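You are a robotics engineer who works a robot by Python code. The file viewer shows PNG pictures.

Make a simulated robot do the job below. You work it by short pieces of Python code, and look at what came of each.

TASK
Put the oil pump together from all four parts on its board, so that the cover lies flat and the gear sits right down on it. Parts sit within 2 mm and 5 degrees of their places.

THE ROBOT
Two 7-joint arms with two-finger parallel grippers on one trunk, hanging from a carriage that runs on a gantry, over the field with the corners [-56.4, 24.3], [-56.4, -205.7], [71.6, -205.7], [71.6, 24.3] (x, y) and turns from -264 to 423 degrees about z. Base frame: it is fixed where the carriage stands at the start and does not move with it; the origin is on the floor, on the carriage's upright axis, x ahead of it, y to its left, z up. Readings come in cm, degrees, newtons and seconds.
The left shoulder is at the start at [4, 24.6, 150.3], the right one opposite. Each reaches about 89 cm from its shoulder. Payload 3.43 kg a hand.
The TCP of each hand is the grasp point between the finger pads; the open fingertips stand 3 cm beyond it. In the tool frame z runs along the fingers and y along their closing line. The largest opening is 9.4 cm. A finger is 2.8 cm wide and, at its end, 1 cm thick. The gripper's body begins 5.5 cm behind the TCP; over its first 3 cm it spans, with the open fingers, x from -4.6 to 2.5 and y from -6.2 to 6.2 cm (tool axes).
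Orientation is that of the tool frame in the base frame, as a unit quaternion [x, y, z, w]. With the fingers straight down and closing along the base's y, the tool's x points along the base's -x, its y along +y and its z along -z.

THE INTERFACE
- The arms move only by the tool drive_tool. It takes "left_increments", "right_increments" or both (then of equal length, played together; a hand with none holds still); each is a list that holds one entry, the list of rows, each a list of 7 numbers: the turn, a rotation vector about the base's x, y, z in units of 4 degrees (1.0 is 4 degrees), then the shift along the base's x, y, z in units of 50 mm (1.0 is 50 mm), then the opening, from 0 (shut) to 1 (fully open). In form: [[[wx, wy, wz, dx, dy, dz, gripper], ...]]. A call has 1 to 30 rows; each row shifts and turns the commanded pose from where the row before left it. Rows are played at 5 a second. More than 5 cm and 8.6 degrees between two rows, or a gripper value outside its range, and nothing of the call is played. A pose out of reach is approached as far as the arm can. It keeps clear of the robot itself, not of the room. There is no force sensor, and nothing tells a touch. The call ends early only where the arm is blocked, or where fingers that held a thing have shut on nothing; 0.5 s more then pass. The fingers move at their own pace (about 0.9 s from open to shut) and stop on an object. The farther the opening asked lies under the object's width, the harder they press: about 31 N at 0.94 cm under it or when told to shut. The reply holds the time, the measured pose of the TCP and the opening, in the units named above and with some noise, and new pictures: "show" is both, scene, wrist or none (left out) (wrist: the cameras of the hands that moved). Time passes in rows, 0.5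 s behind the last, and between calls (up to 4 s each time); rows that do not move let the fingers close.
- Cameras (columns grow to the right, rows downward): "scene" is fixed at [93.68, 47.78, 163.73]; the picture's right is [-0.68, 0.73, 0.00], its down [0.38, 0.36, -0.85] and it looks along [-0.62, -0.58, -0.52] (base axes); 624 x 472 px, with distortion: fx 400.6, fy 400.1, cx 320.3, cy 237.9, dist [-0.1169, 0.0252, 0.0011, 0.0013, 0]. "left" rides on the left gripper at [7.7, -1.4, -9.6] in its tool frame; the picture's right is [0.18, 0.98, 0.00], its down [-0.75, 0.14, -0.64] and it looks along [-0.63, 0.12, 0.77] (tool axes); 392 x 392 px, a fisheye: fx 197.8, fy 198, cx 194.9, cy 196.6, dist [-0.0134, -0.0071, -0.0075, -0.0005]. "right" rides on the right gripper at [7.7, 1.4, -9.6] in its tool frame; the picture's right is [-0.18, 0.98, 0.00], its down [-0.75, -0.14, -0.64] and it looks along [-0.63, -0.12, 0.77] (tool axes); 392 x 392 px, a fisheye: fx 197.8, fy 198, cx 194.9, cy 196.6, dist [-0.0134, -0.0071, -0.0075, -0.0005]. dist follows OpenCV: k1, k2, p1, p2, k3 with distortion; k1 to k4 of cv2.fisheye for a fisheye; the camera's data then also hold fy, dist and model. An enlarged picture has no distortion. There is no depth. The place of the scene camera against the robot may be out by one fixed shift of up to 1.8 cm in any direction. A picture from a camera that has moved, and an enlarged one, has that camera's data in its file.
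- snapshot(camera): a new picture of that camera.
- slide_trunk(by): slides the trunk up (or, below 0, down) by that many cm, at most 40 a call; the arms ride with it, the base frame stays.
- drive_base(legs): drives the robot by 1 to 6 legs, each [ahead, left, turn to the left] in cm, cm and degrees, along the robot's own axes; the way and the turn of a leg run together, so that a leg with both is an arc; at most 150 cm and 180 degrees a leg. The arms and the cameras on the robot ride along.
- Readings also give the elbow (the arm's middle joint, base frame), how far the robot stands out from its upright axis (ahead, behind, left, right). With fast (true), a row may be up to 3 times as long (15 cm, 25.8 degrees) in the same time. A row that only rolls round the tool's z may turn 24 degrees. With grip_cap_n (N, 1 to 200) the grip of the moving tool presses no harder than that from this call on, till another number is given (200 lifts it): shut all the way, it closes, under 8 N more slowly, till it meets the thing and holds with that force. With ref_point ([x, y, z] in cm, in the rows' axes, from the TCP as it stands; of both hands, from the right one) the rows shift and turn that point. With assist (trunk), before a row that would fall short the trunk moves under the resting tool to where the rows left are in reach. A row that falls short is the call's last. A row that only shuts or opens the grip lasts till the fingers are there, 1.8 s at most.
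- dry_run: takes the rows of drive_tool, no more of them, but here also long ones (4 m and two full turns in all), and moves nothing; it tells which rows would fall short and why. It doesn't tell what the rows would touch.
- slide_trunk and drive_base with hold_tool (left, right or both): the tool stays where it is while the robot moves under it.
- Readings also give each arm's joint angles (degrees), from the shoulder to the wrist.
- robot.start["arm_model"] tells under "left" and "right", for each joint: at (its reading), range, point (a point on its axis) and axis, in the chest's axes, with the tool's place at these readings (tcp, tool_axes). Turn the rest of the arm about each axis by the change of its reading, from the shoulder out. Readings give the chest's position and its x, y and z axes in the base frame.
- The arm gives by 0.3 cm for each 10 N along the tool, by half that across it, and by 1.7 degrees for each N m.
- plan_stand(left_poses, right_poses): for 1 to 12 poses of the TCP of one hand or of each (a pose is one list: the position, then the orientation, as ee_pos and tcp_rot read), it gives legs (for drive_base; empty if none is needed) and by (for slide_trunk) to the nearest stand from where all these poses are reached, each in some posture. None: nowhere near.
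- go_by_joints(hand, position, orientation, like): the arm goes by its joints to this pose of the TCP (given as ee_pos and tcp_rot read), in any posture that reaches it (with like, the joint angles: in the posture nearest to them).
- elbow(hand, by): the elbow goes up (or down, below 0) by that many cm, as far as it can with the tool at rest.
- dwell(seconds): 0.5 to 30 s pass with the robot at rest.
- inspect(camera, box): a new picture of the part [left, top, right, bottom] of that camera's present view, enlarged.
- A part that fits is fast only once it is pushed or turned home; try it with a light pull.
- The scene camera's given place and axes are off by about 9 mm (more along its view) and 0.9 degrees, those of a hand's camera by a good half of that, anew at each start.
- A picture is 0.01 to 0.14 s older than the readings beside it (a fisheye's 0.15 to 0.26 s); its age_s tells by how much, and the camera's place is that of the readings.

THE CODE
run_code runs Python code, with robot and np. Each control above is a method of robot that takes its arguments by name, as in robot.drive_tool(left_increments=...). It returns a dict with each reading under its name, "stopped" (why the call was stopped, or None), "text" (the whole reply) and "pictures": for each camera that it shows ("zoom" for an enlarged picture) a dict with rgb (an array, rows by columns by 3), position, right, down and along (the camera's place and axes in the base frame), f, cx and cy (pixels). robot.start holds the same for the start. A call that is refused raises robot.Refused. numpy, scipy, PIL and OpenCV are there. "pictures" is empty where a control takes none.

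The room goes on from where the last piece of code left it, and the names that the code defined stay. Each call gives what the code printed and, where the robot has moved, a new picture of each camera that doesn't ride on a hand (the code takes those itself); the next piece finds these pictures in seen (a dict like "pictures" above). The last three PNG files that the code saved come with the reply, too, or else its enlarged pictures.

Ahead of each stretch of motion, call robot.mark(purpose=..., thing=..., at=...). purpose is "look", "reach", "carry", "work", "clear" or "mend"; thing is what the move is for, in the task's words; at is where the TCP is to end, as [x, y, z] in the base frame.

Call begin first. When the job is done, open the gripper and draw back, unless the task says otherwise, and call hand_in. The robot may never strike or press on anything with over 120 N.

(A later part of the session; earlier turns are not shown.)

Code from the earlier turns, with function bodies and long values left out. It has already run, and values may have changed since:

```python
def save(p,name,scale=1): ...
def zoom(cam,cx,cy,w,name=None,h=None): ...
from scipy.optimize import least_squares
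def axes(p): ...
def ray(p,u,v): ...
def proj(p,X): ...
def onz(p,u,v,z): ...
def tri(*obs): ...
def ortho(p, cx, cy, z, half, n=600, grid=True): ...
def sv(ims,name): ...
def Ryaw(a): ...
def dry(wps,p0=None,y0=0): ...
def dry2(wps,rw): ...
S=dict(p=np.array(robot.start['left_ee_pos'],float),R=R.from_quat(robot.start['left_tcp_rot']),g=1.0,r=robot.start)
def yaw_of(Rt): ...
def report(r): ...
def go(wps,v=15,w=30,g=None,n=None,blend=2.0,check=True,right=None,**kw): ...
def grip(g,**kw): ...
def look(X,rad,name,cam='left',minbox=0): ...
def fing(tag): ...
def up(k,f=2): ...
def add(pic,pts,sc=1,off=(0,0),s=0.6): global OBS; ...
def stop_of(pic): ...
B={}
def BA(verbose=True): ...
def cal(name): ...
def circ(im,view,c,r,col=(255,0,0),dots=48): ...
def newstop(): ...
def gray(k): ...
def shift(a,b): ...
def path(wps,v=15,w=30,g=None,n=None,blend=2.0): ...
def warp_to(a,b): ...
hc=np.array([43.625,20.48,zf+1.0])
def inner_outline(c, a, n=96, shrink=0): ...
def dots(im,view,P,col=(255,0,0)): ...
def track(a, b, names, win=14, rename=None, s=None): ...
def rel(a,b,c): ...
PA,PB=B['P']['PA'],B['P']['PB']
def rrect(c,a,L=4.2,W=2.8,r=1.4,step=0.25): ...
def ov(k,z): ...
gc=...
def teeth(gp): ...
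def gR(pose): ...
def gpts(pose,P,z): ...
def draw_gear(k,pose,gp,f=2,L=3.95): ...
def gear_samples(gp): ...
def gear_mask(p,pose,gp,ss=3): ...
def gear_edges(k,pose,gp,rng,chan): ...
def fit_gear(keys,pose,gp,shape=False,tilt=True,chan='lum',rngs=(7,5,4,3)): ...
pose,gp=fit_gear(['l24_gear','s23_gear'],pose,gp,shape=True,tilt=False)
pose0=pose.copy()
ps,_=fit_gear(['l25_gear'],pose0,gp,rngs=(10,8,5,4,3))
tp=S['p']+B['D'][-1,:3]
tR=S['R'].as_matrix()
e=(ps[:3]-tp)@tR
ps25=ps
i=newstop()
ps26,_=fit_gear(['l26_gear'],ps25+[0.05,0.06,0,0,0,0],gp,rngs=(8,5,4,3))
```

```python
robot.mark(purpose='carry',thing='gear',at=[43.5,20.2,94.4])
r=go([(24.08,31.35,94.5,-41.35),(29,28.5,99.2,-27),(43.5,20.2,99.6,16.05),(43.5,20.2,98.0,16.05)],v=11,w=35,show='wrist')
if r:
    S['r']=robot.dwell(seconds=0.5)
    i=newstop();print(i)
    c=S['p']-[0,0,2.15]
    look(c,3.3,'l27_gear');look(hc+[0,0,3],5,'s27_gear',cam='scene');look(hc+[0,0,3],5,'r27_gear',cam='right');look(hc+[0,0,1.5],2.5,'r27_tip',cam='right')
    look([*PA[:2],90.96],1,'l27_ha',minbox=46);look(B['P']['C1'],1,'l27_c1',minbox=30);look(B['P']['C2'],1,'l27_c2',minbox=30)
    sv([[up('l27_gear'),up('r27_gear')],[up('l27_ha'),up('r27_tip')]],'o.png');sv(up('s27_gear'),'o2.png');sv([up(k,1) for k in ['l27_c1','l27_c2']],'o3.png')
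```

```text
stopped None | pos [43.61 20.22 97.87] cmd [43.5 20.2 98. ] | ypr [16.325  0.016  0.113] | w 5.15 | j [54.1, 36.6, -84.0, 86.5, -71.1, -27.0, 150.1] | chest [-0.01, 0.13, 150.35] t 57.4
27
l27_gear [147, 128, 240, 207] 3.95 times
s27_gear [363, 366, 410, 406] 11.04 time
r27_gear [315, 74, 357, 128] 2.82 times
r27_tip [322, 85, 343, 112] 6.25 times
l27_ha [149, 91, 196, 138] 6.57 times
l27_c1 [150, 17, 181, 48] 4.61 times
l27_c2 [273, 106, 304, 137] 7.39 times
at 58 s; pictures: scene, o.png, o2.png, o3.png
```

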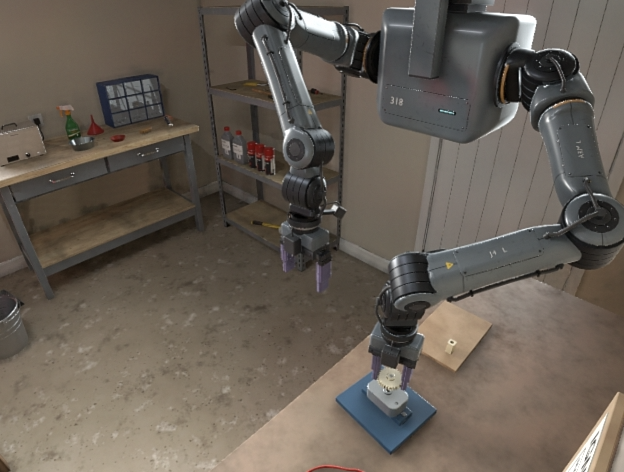

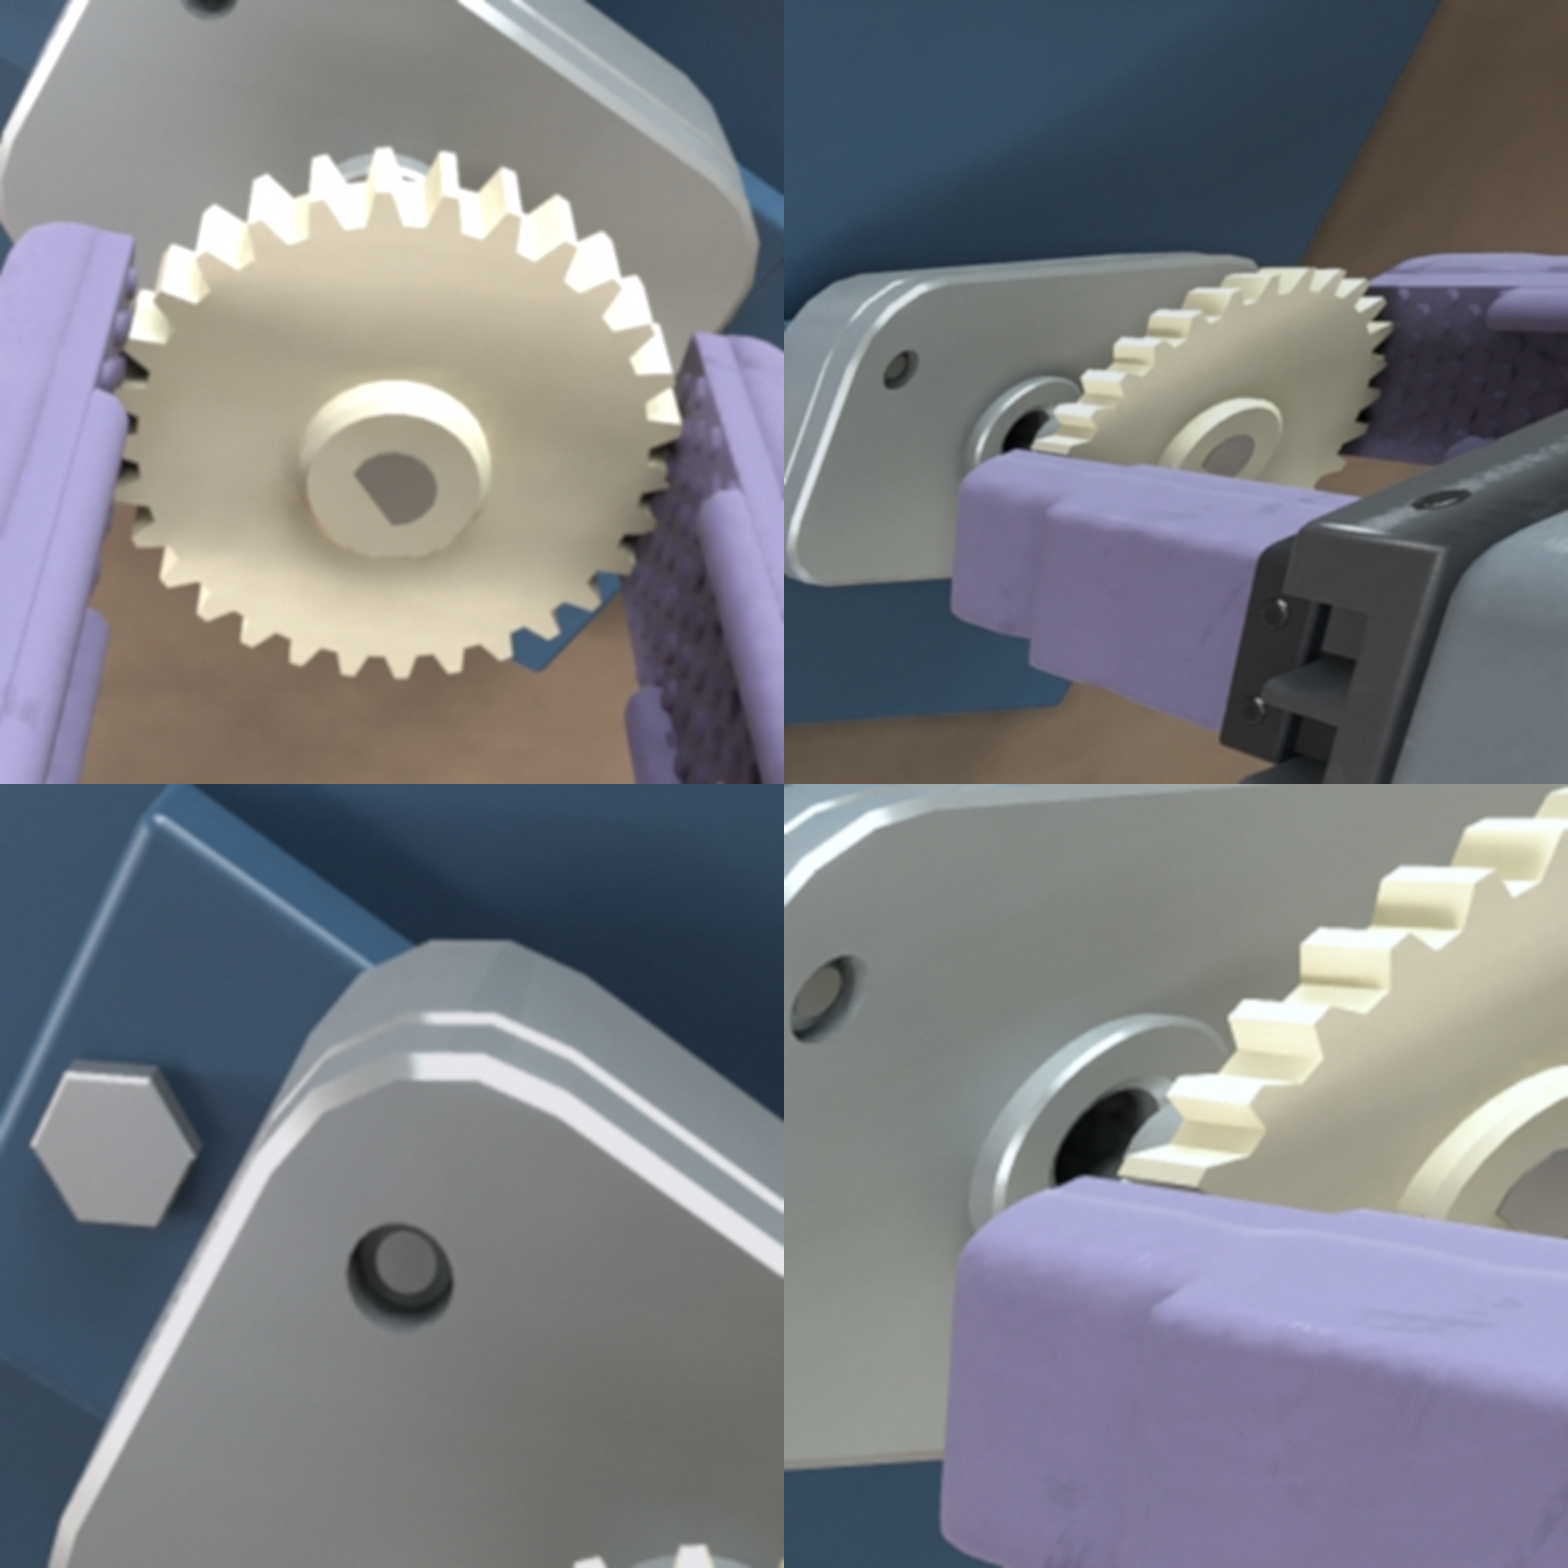

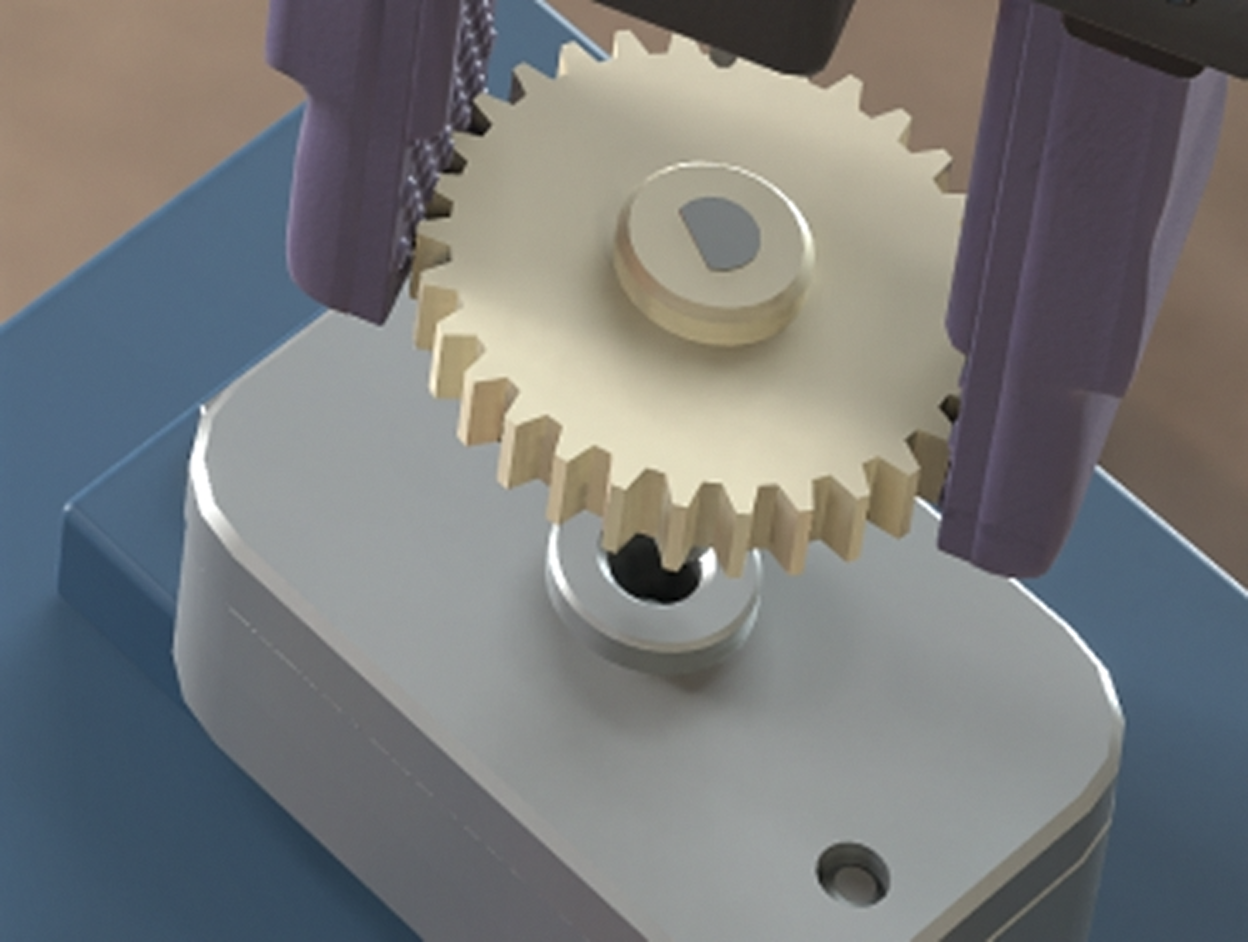

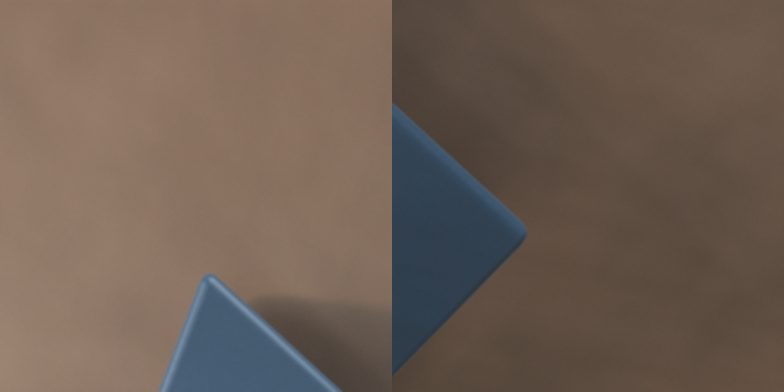

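```python
add('l27_ha',dict(PA=(406,1262),W5=(152,1086),Y1=(400,1277)),2,off=(0,784),s=0.8)
add('l27_c1',dict(C1=(208,274)),s=2);add('l27_c2',dict(C2=(528-392,234)),s=2)
add('s24_cover',dict(Y1=(262,61.5),Y2=(438.5,352.5),Y3=(338.5,190.5)),s=0.6)
add('r24_cover',dict(Y1=(728,211.5),Y2=(905,286),Y3=(822,258)),471/392,off=(624,0),s=0.8)
add('l27_gear',dict(T3=(354,476),T4=(392,525)),2,s=0.7);add('s27_gear',dict(T3=(678,209),T4=(713,270)),2,s=0.9)
BA(False);print(B['D'][-1],{k:B['P'][k] for k in ['Y1','Y2','Y3','T3','T4']})
J=np.array([B['P']['J%d'%i] for i in range(1,5)]);print('inner',(J[2]+J[3])/2)
m=(B['P']['T3']+B['P']['T4'])/2-0.231*np.array([np.cos(np.radians(-31.8)),np.sin(np.radians(-31.8)),0])
p0=np.r_[m-[0,0,0.42],0,0,-31.8];print(p0)
ps,_=fit_gear(['l27_gear','s27_gear','r27_gear'],p0,gp,chan='yel',rngs=(5,4,3))
fit_gear(['l27_gear','s27_gear'],p0,gp,chan='yel',rngs=(5,4,3));fit_gear(['l27_gear'],p0,gp,rngs=(5,4,3))
sv([draw_gear('l27_gear',ps,gp,2,4.0),draw_gear('r27_tip',ps,gp,2,4.0)],'o.png');sv(draw_gear('s27_gear',ps,gp,2,4.0),'o2.png')
```

```text
[ 0.011  0.107 -0.072 -0.015 -0.035  0.048] {'Y1': array([41.876, 17.29 , 91.01 ]), 'Y2': array([44.871, 23.336, 91.007]), 'Y3': array([43.553, 20.194, 91.419]), 'T3': array([43.606, 19.92 , 96.205]), 'T4': array([43.95 , 20.506, 96.18 ])}
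inner [43.521 20.236 90.118]
[ 43.582  20.335  95.773   0.      0.    -31.8  ]
['l27_gear', 's27_gear', 'r27_gear'] [55, 66, 49] med 0.42 pose [ 43.582  20.312  95.766   0.156   0.442 -31.407] tip [43.551 20.323 91.766] 
['l27_gear', 's27_gear'] [56, 66] med 0.28 pose [ 43.579  20.311  95.756   0.188   0.13  -31.449] tip [43.569 20.325 91.757] 
['l27_gear'] [70] med 0.09 pose [ 43.591  20.32   95.745   0.098   0.34  -31.351] tip [43.568 20.327 91.745]
at 58 s; pictures: o.png, o2.png
```

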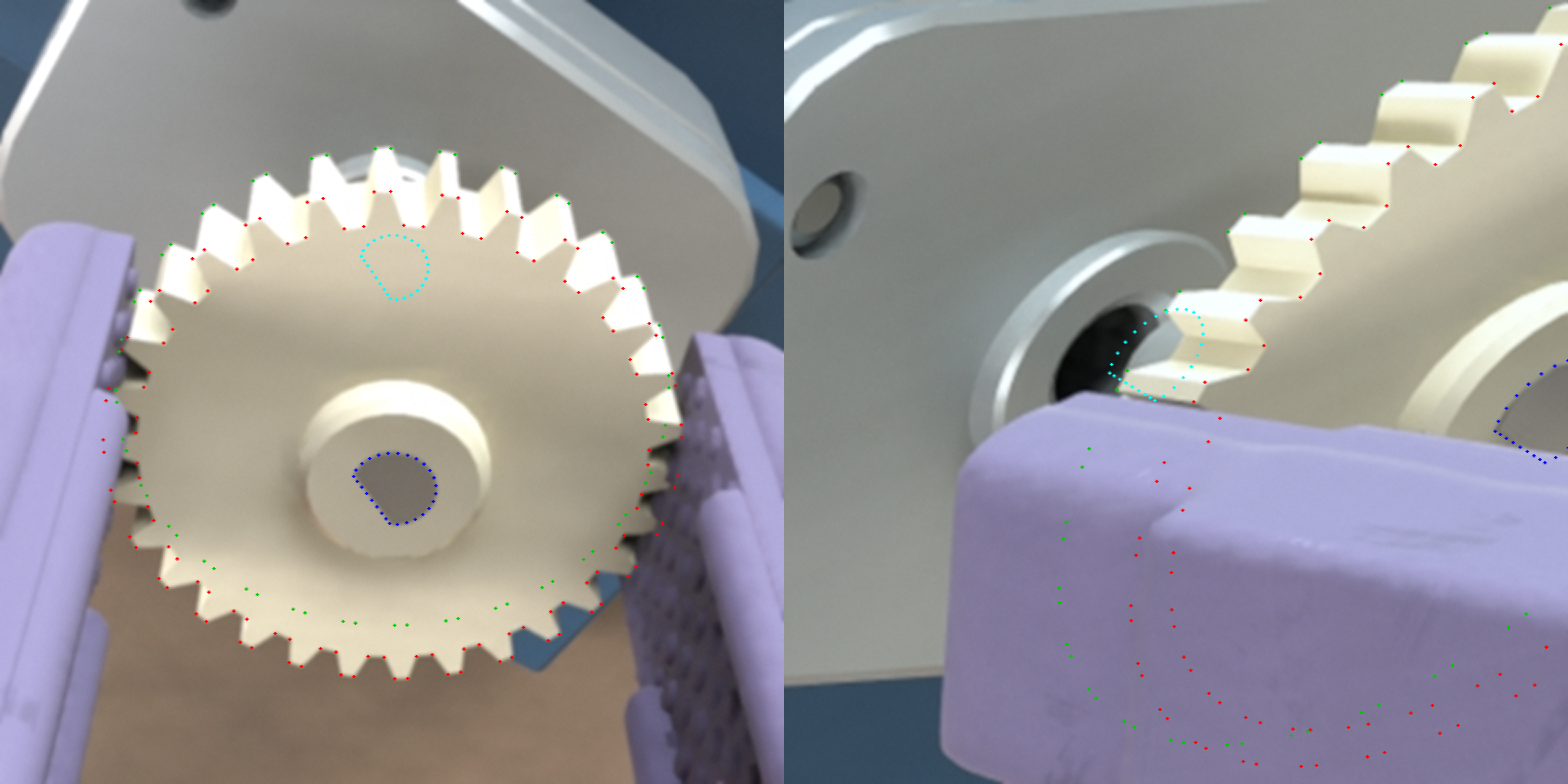

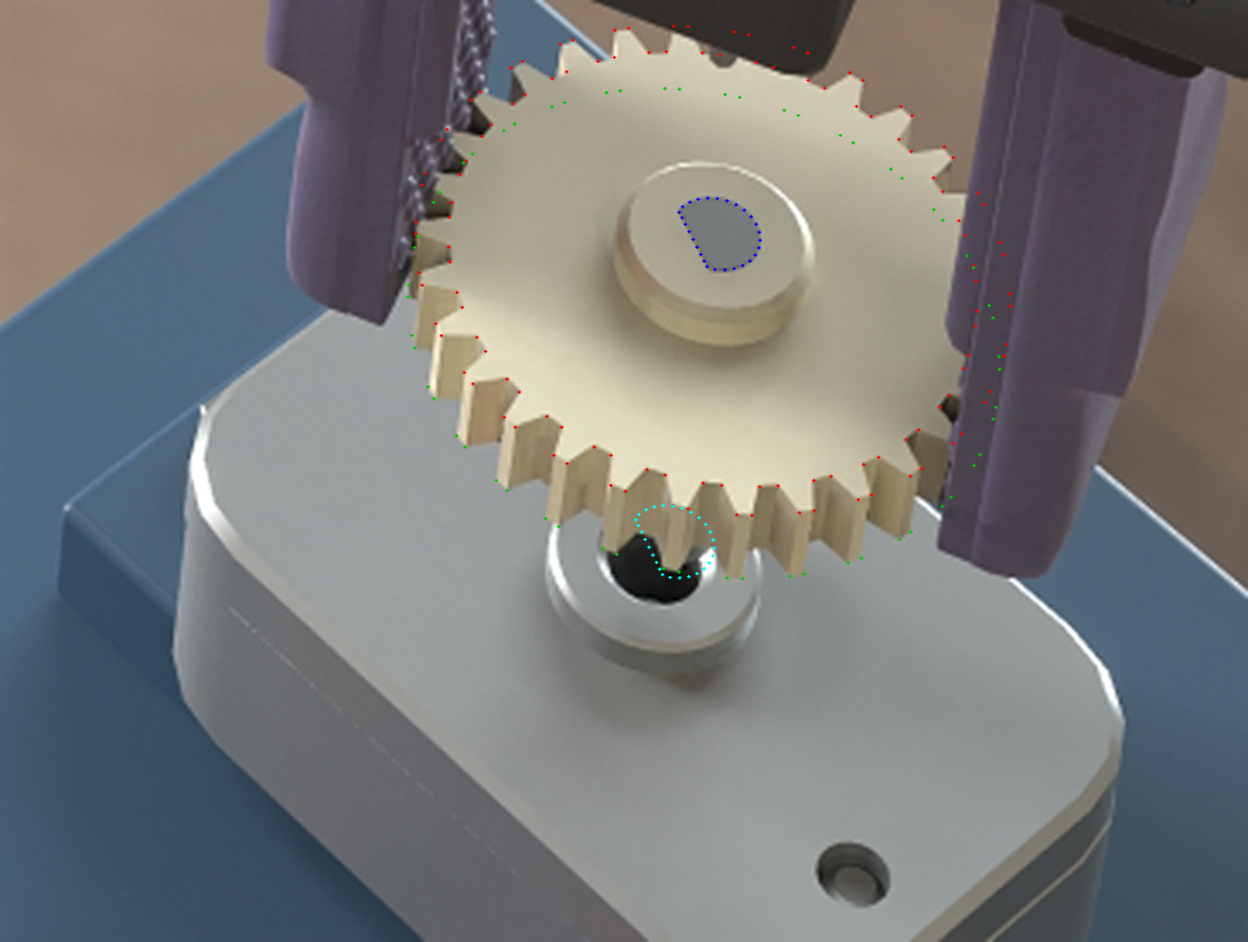

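```python
ps27=ps
robot.mark(purpose='work',thing='gear',at=[43.47,20.06,94.4])
r=go([(43.47,20.06,97.85,15.75),(43.47,20.06,95.9,15.75)],v=1.3,blend=0.1)
i=newstop();print(i)
def gear_look(i,z):
    look([43.54,20.2,z],3.3,'l%d_gear'%i);look([43.54,20.2,z-1],4.5,'s%d_gear'%i,cam='scene');look([43.54,20.2,z-1],4,'r%d_gear'%i,cam='right');look([*PA[:2],90.96],1,'l%d_ha'%i,minbox=46)
gear_look(28,93.66)
p0=np.array([43.54,20.21,93.66,0,0,-31.7])
ps,_=fit_gear(['s28_gear','r28_gear'],p0,gp,chan='yel',rngs=(7,5,4,3))
sv([draw_gear('l28_gear',p0,gp,2,4.0),draw_gear('r28_gear',p0,gp,2,4.0)],'o.png');sv(draw_gear('s28_gear',p0,gp,2,4.0),'o2.png')
```

```text
stopped None | pos [43.46 20.09 95.71] cmd [43.47 20.06 95.9 ] | ypr [15.871  0.016  0.114] | w 5.15 | j [53.5, 35.4, -86.1, 83.7, -67.7, -26.8, 147.7] | chest [-0.01, 0.13, 150.33] t 60.3
28
l28_gear [150, 132, 241, 209] 4.06 times
s28_gear [364, 369, 407, 404] 12.60 time
r28_gear [317, 78, 351, 122] 3.68 times
l28_ha [148, 102, 195, 149] 6.91 times
['s28_gear', 'r28_gear'] [74, 57] med 0.29 pose [ 43.502  20.155  93.8     0.175   0.127 -31.989] tip [43.493 20.167 89.8  ]
at 60 s; pictures: scene, o.png, o2.png
```

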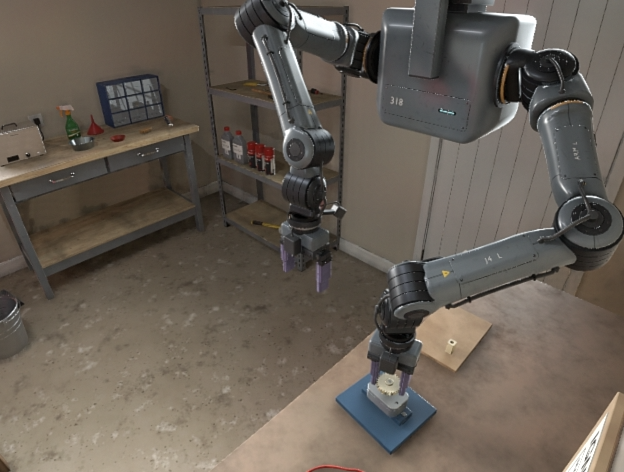

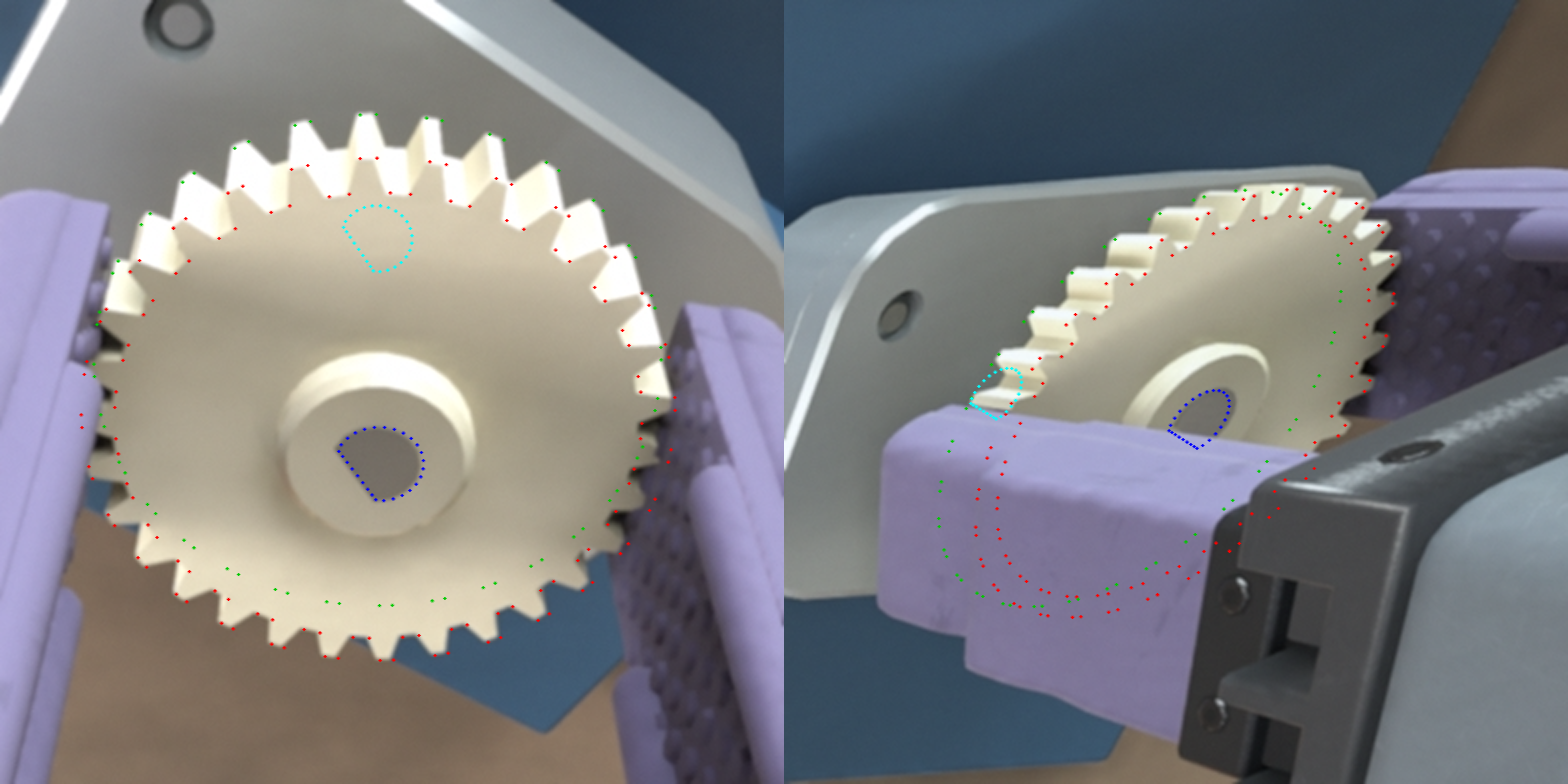

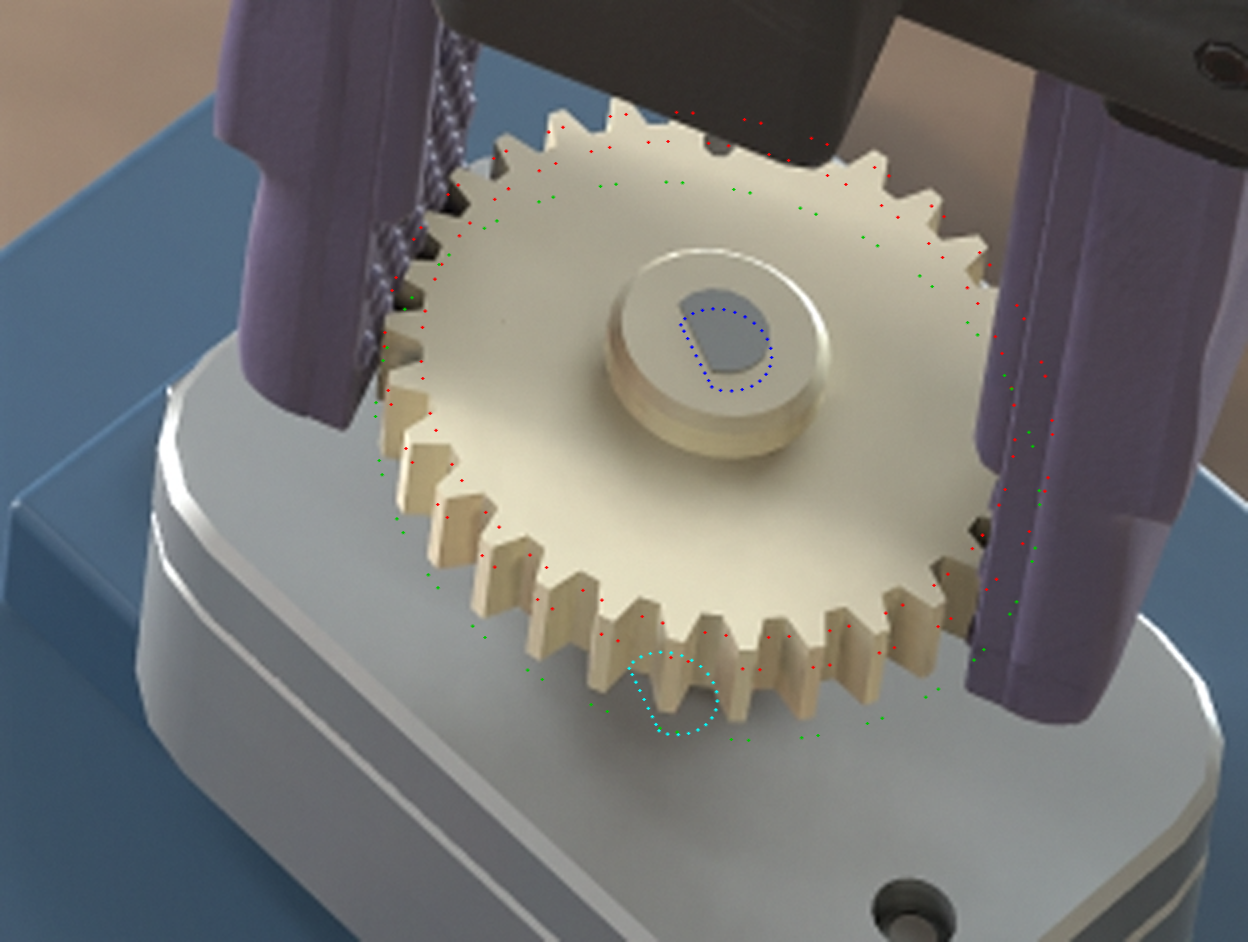

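```python
r=go([(43.495,20.11,95.3,15.85)],v=1.0)
i=newstop();print(i)
gear_look(i,93.2)
p0=np.array([43.51,20.18,93.2,0,0,-31.9])
ps,_=fit_gear(['s%d_gear'%i,'r%d_gear'%i],p0,gp,chan='yel',rngs=(7,5,4,3))
sv([draw_gear('l%d_gear'%i,ps,gp,2,4.0),draw_gear('r%d_gear'%i,ps,gp,2,4.0)],'o.png');sv(draw_gear('s%d_gear'%i,ps,gp,2,4.0),'o2.png')
```

```text
stopped None | pos [43.54 20.07 95.25] cmd [43.495 20.11  95.3  ] | ypr [15.871  0.016  0.114] | w 5.15 | j [53.1, 35.0, -86.3, 82.6, -66.8, -26.8, 146.8] | chest [-0.01, 0.13, 150.33] t 61.6
29
l29_gear [151, 133, 242, 210] 4.07 times
s29_gear [364, 370, 407, 405] 12.60 time
r29_gear [316, 77, 350, 121] 3.70 times
l29_ha [148, 105, 195, 152] 7.01 times
['s29_gear', 'r29_gear'] [73, 58] med 0.25 pose [ 43.576  20.164  93.19    0.222   0.192 -32.022] tip [43.562 20.18  89.19 ]
at 62 s; pictures: scene, o.png, o2.png
```

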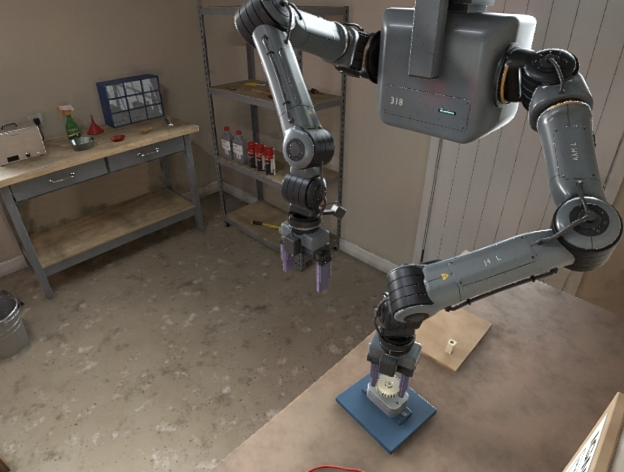

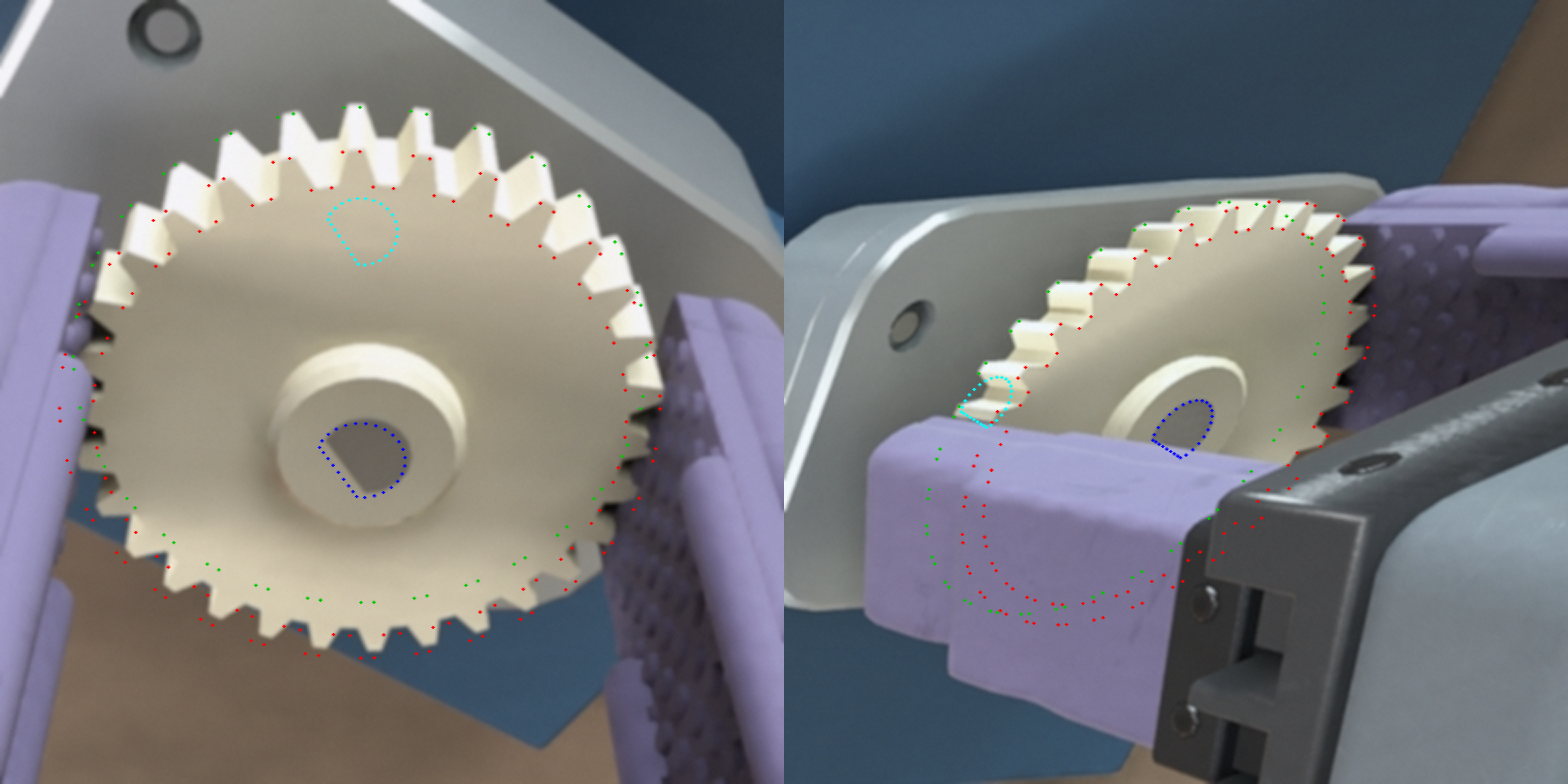

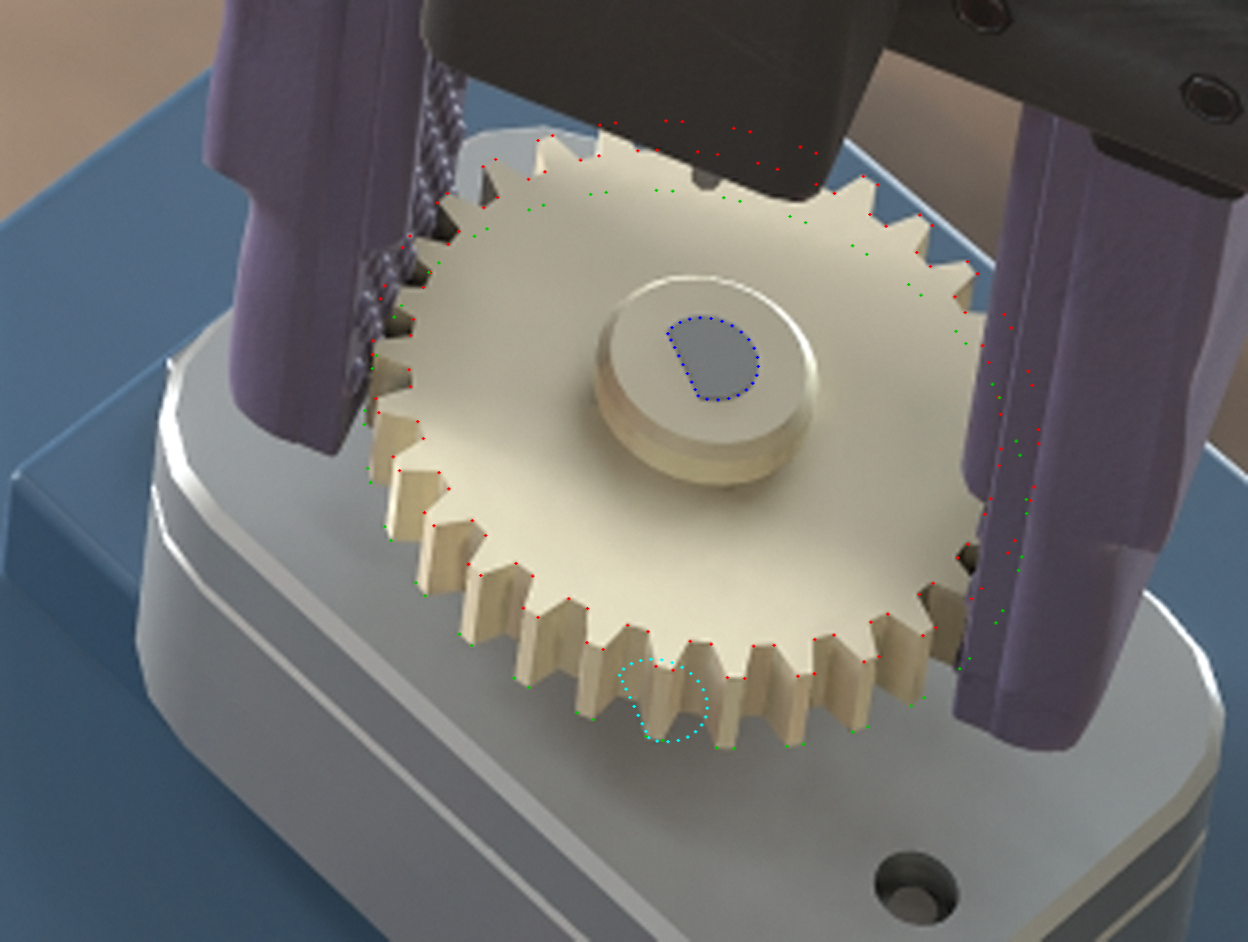

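```python
r=go([(43.48,20.14,94.03,15.9)],v=1.0)
i=newstop();print(i)
gear_look(i,92.3)
p0=np.array([43.54,20.19,92.32,0,0,-31.9])
ps,_=fit_gear(['s%d_gear'%i,'r%d_gear'%i],p0,gp,chan='yel',rngs=(7,5,4,3))
print('gap to boss',ps[2]-gp[4]-B['P']['Y3'][2])
sv([draw_gear('l%d_gear'%i,ps,gp,2,4.0),draw_gear('r%d_gear'%i,ps,gp,2,4.0)],'o.png');sv(draw_gear('s%d_gear'%i,ps,gp,2,4.0),'o2.png')
```

```text
stopped None | pos [43.61 20.12 94.42] cmd [43.48 20.14 94.03] | ypr [15.628  0.129  0.098] | w 5.15 | j [52.4, 34.4, -86.5, 81.1, -65.6, -26.8, 145.5] | chest [-0.01, 0.16, 150.35] t 63.7
30
l30_gear [149, 130, 241, 208] 4.01 times
s30_gear [364, 373, 406, 408] 12.57 time
r30_gear [313, 76, 347, 119] 3.85 times
l30_ha [146, 107, 193, 154] 7.04 times
['s30_gear', 'r30_gear'] [72, 56] med 0.19 pose [ 43.518  20.166  92.308   0.207   0.194 -32.073] tip [43.504 20.181 88.308] 
gap to boss 0.0002422220392475083
at 64 s; pictures: scene, o.png, o2.png
```

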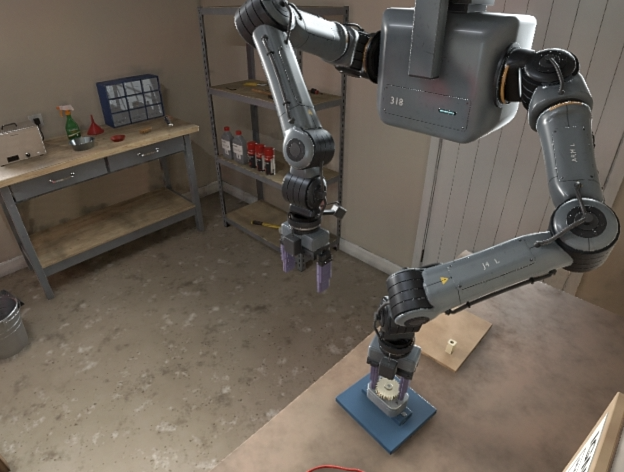

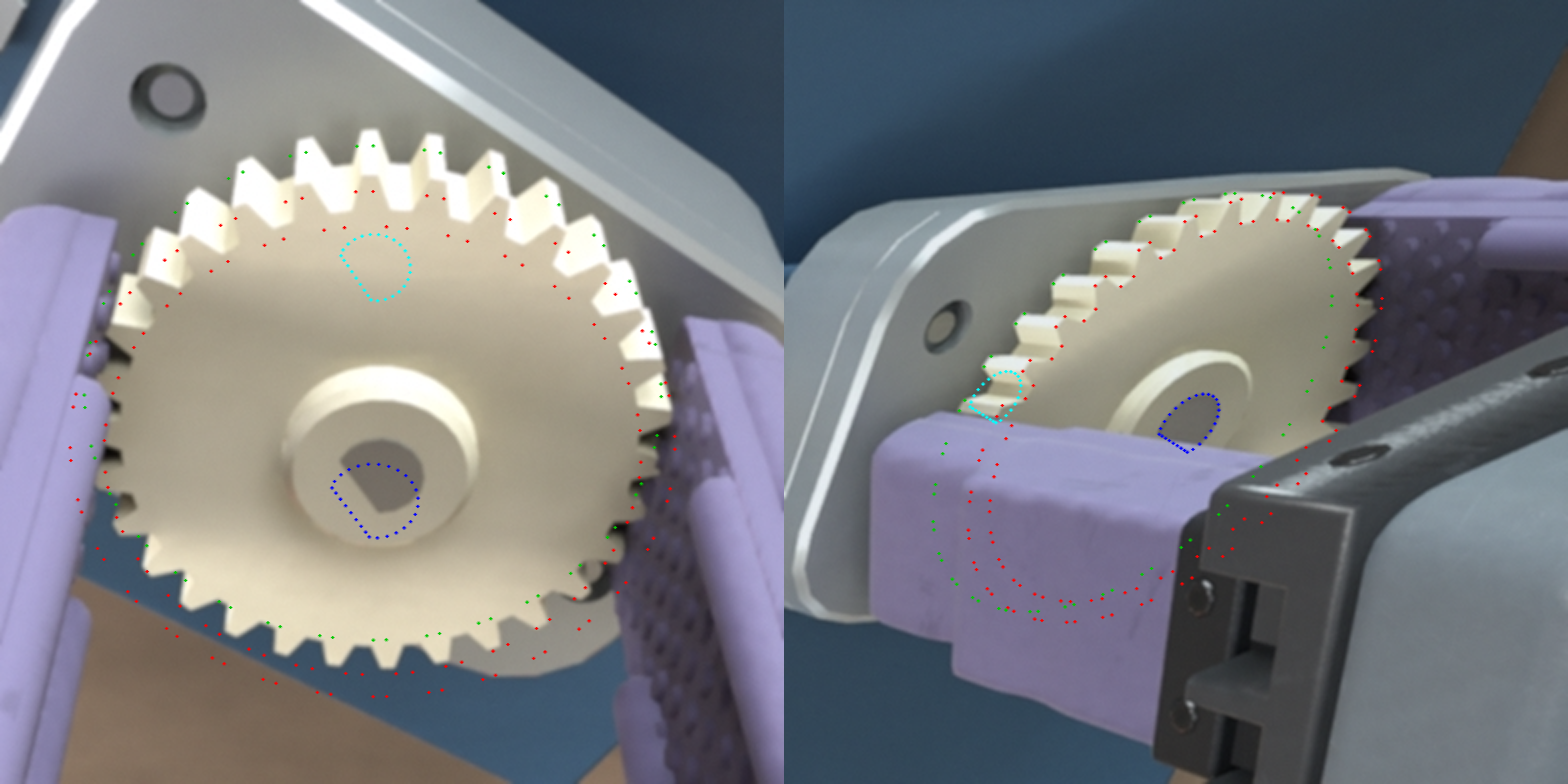

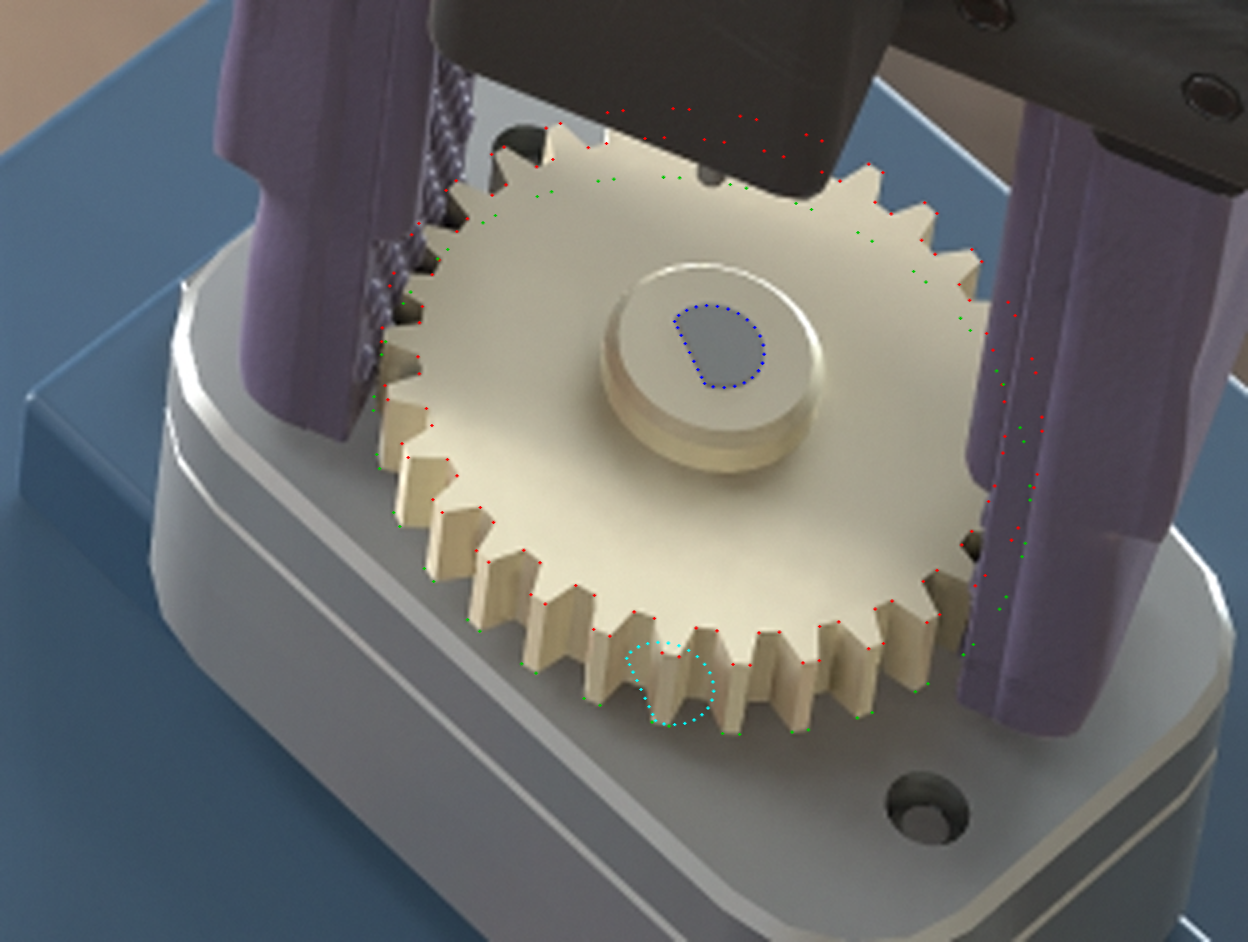

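```python
robot.mark(purpose='clear',thing='gear',at=[43.5,20.15,106])
r=robot.drive_tool(left_increments=[[[0,0,0,0,0,0.038,0.],[0,0,0,0,0,0.038,0.],[0,0,0,0,0,0,0.8]]])
S.update(p=S['p']+[0,0,0.38],g=0.8,r=r);report(r)
if r['left_width']>6.5:
    r=go([(43.48,20.14,106,15.9)],v=10,g=1.0,show='wrist')
    i=newstop();print(i)
    look([43.54,20.2,91],5.2,'l31_gear');look([43.54,20.2,91],5.2,'s31_gear',cam='scene');look([43.54,20.2,91],4.5,'r31_gear',cam='right')
    ps,_=fit_gear(['s31_gear','r31_gear'],ps,gp,chan='yel',rngs=(7,5,4,3))
    print('gap to boss',ps[2]-gp[4]-B['P']['Y3'][2])
    sv([up('l31_gear'),up('r31_gear')],'o.png');sv(up('s31_gear'),'o2.png');save(r['pictures']['left'],'left.png',2)
```

```text
stopped None | pos [43.54 20.19 94.31] cmd [43.48 20.14 94.41] | ypr [15.985  0.016  0.114] | w 7.56 | j [52.3, 34.4, -86.4, 80.8, -65.5, -26.9, 145.5] | chest [-0.01, 0.13, 150.33] t 65.0
stopped None | pos [ 43.43  20.24 105.93] cmd [ 43.48  20.14 106.  ] | ypr [15.985  0.    -0.   ] | w 9.41 | j [68.0, 40.3, -91.9, 98.9, -76.2, -19.0, 162.6] | chest [-0.03, -0.07, 150.18] t 67.1
31
l31_gear [153, 81, 235, 156] 4.12 times
s31_gear [360, 371, 409, 412] 10.74 time
r31_gear [310, 74, 348, 121] 3.47 times
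['s31_gear', 'r31_gear'] [96, 92] med 0.39 pose [ 43.526  20.157  92.294   0.08    0.064 -31.733] tip [43.522 20.163 88.294] 
gap to boss -0.013491388462611553
at 67 s; pictures: scene, o.png, o2.png, left.png
```

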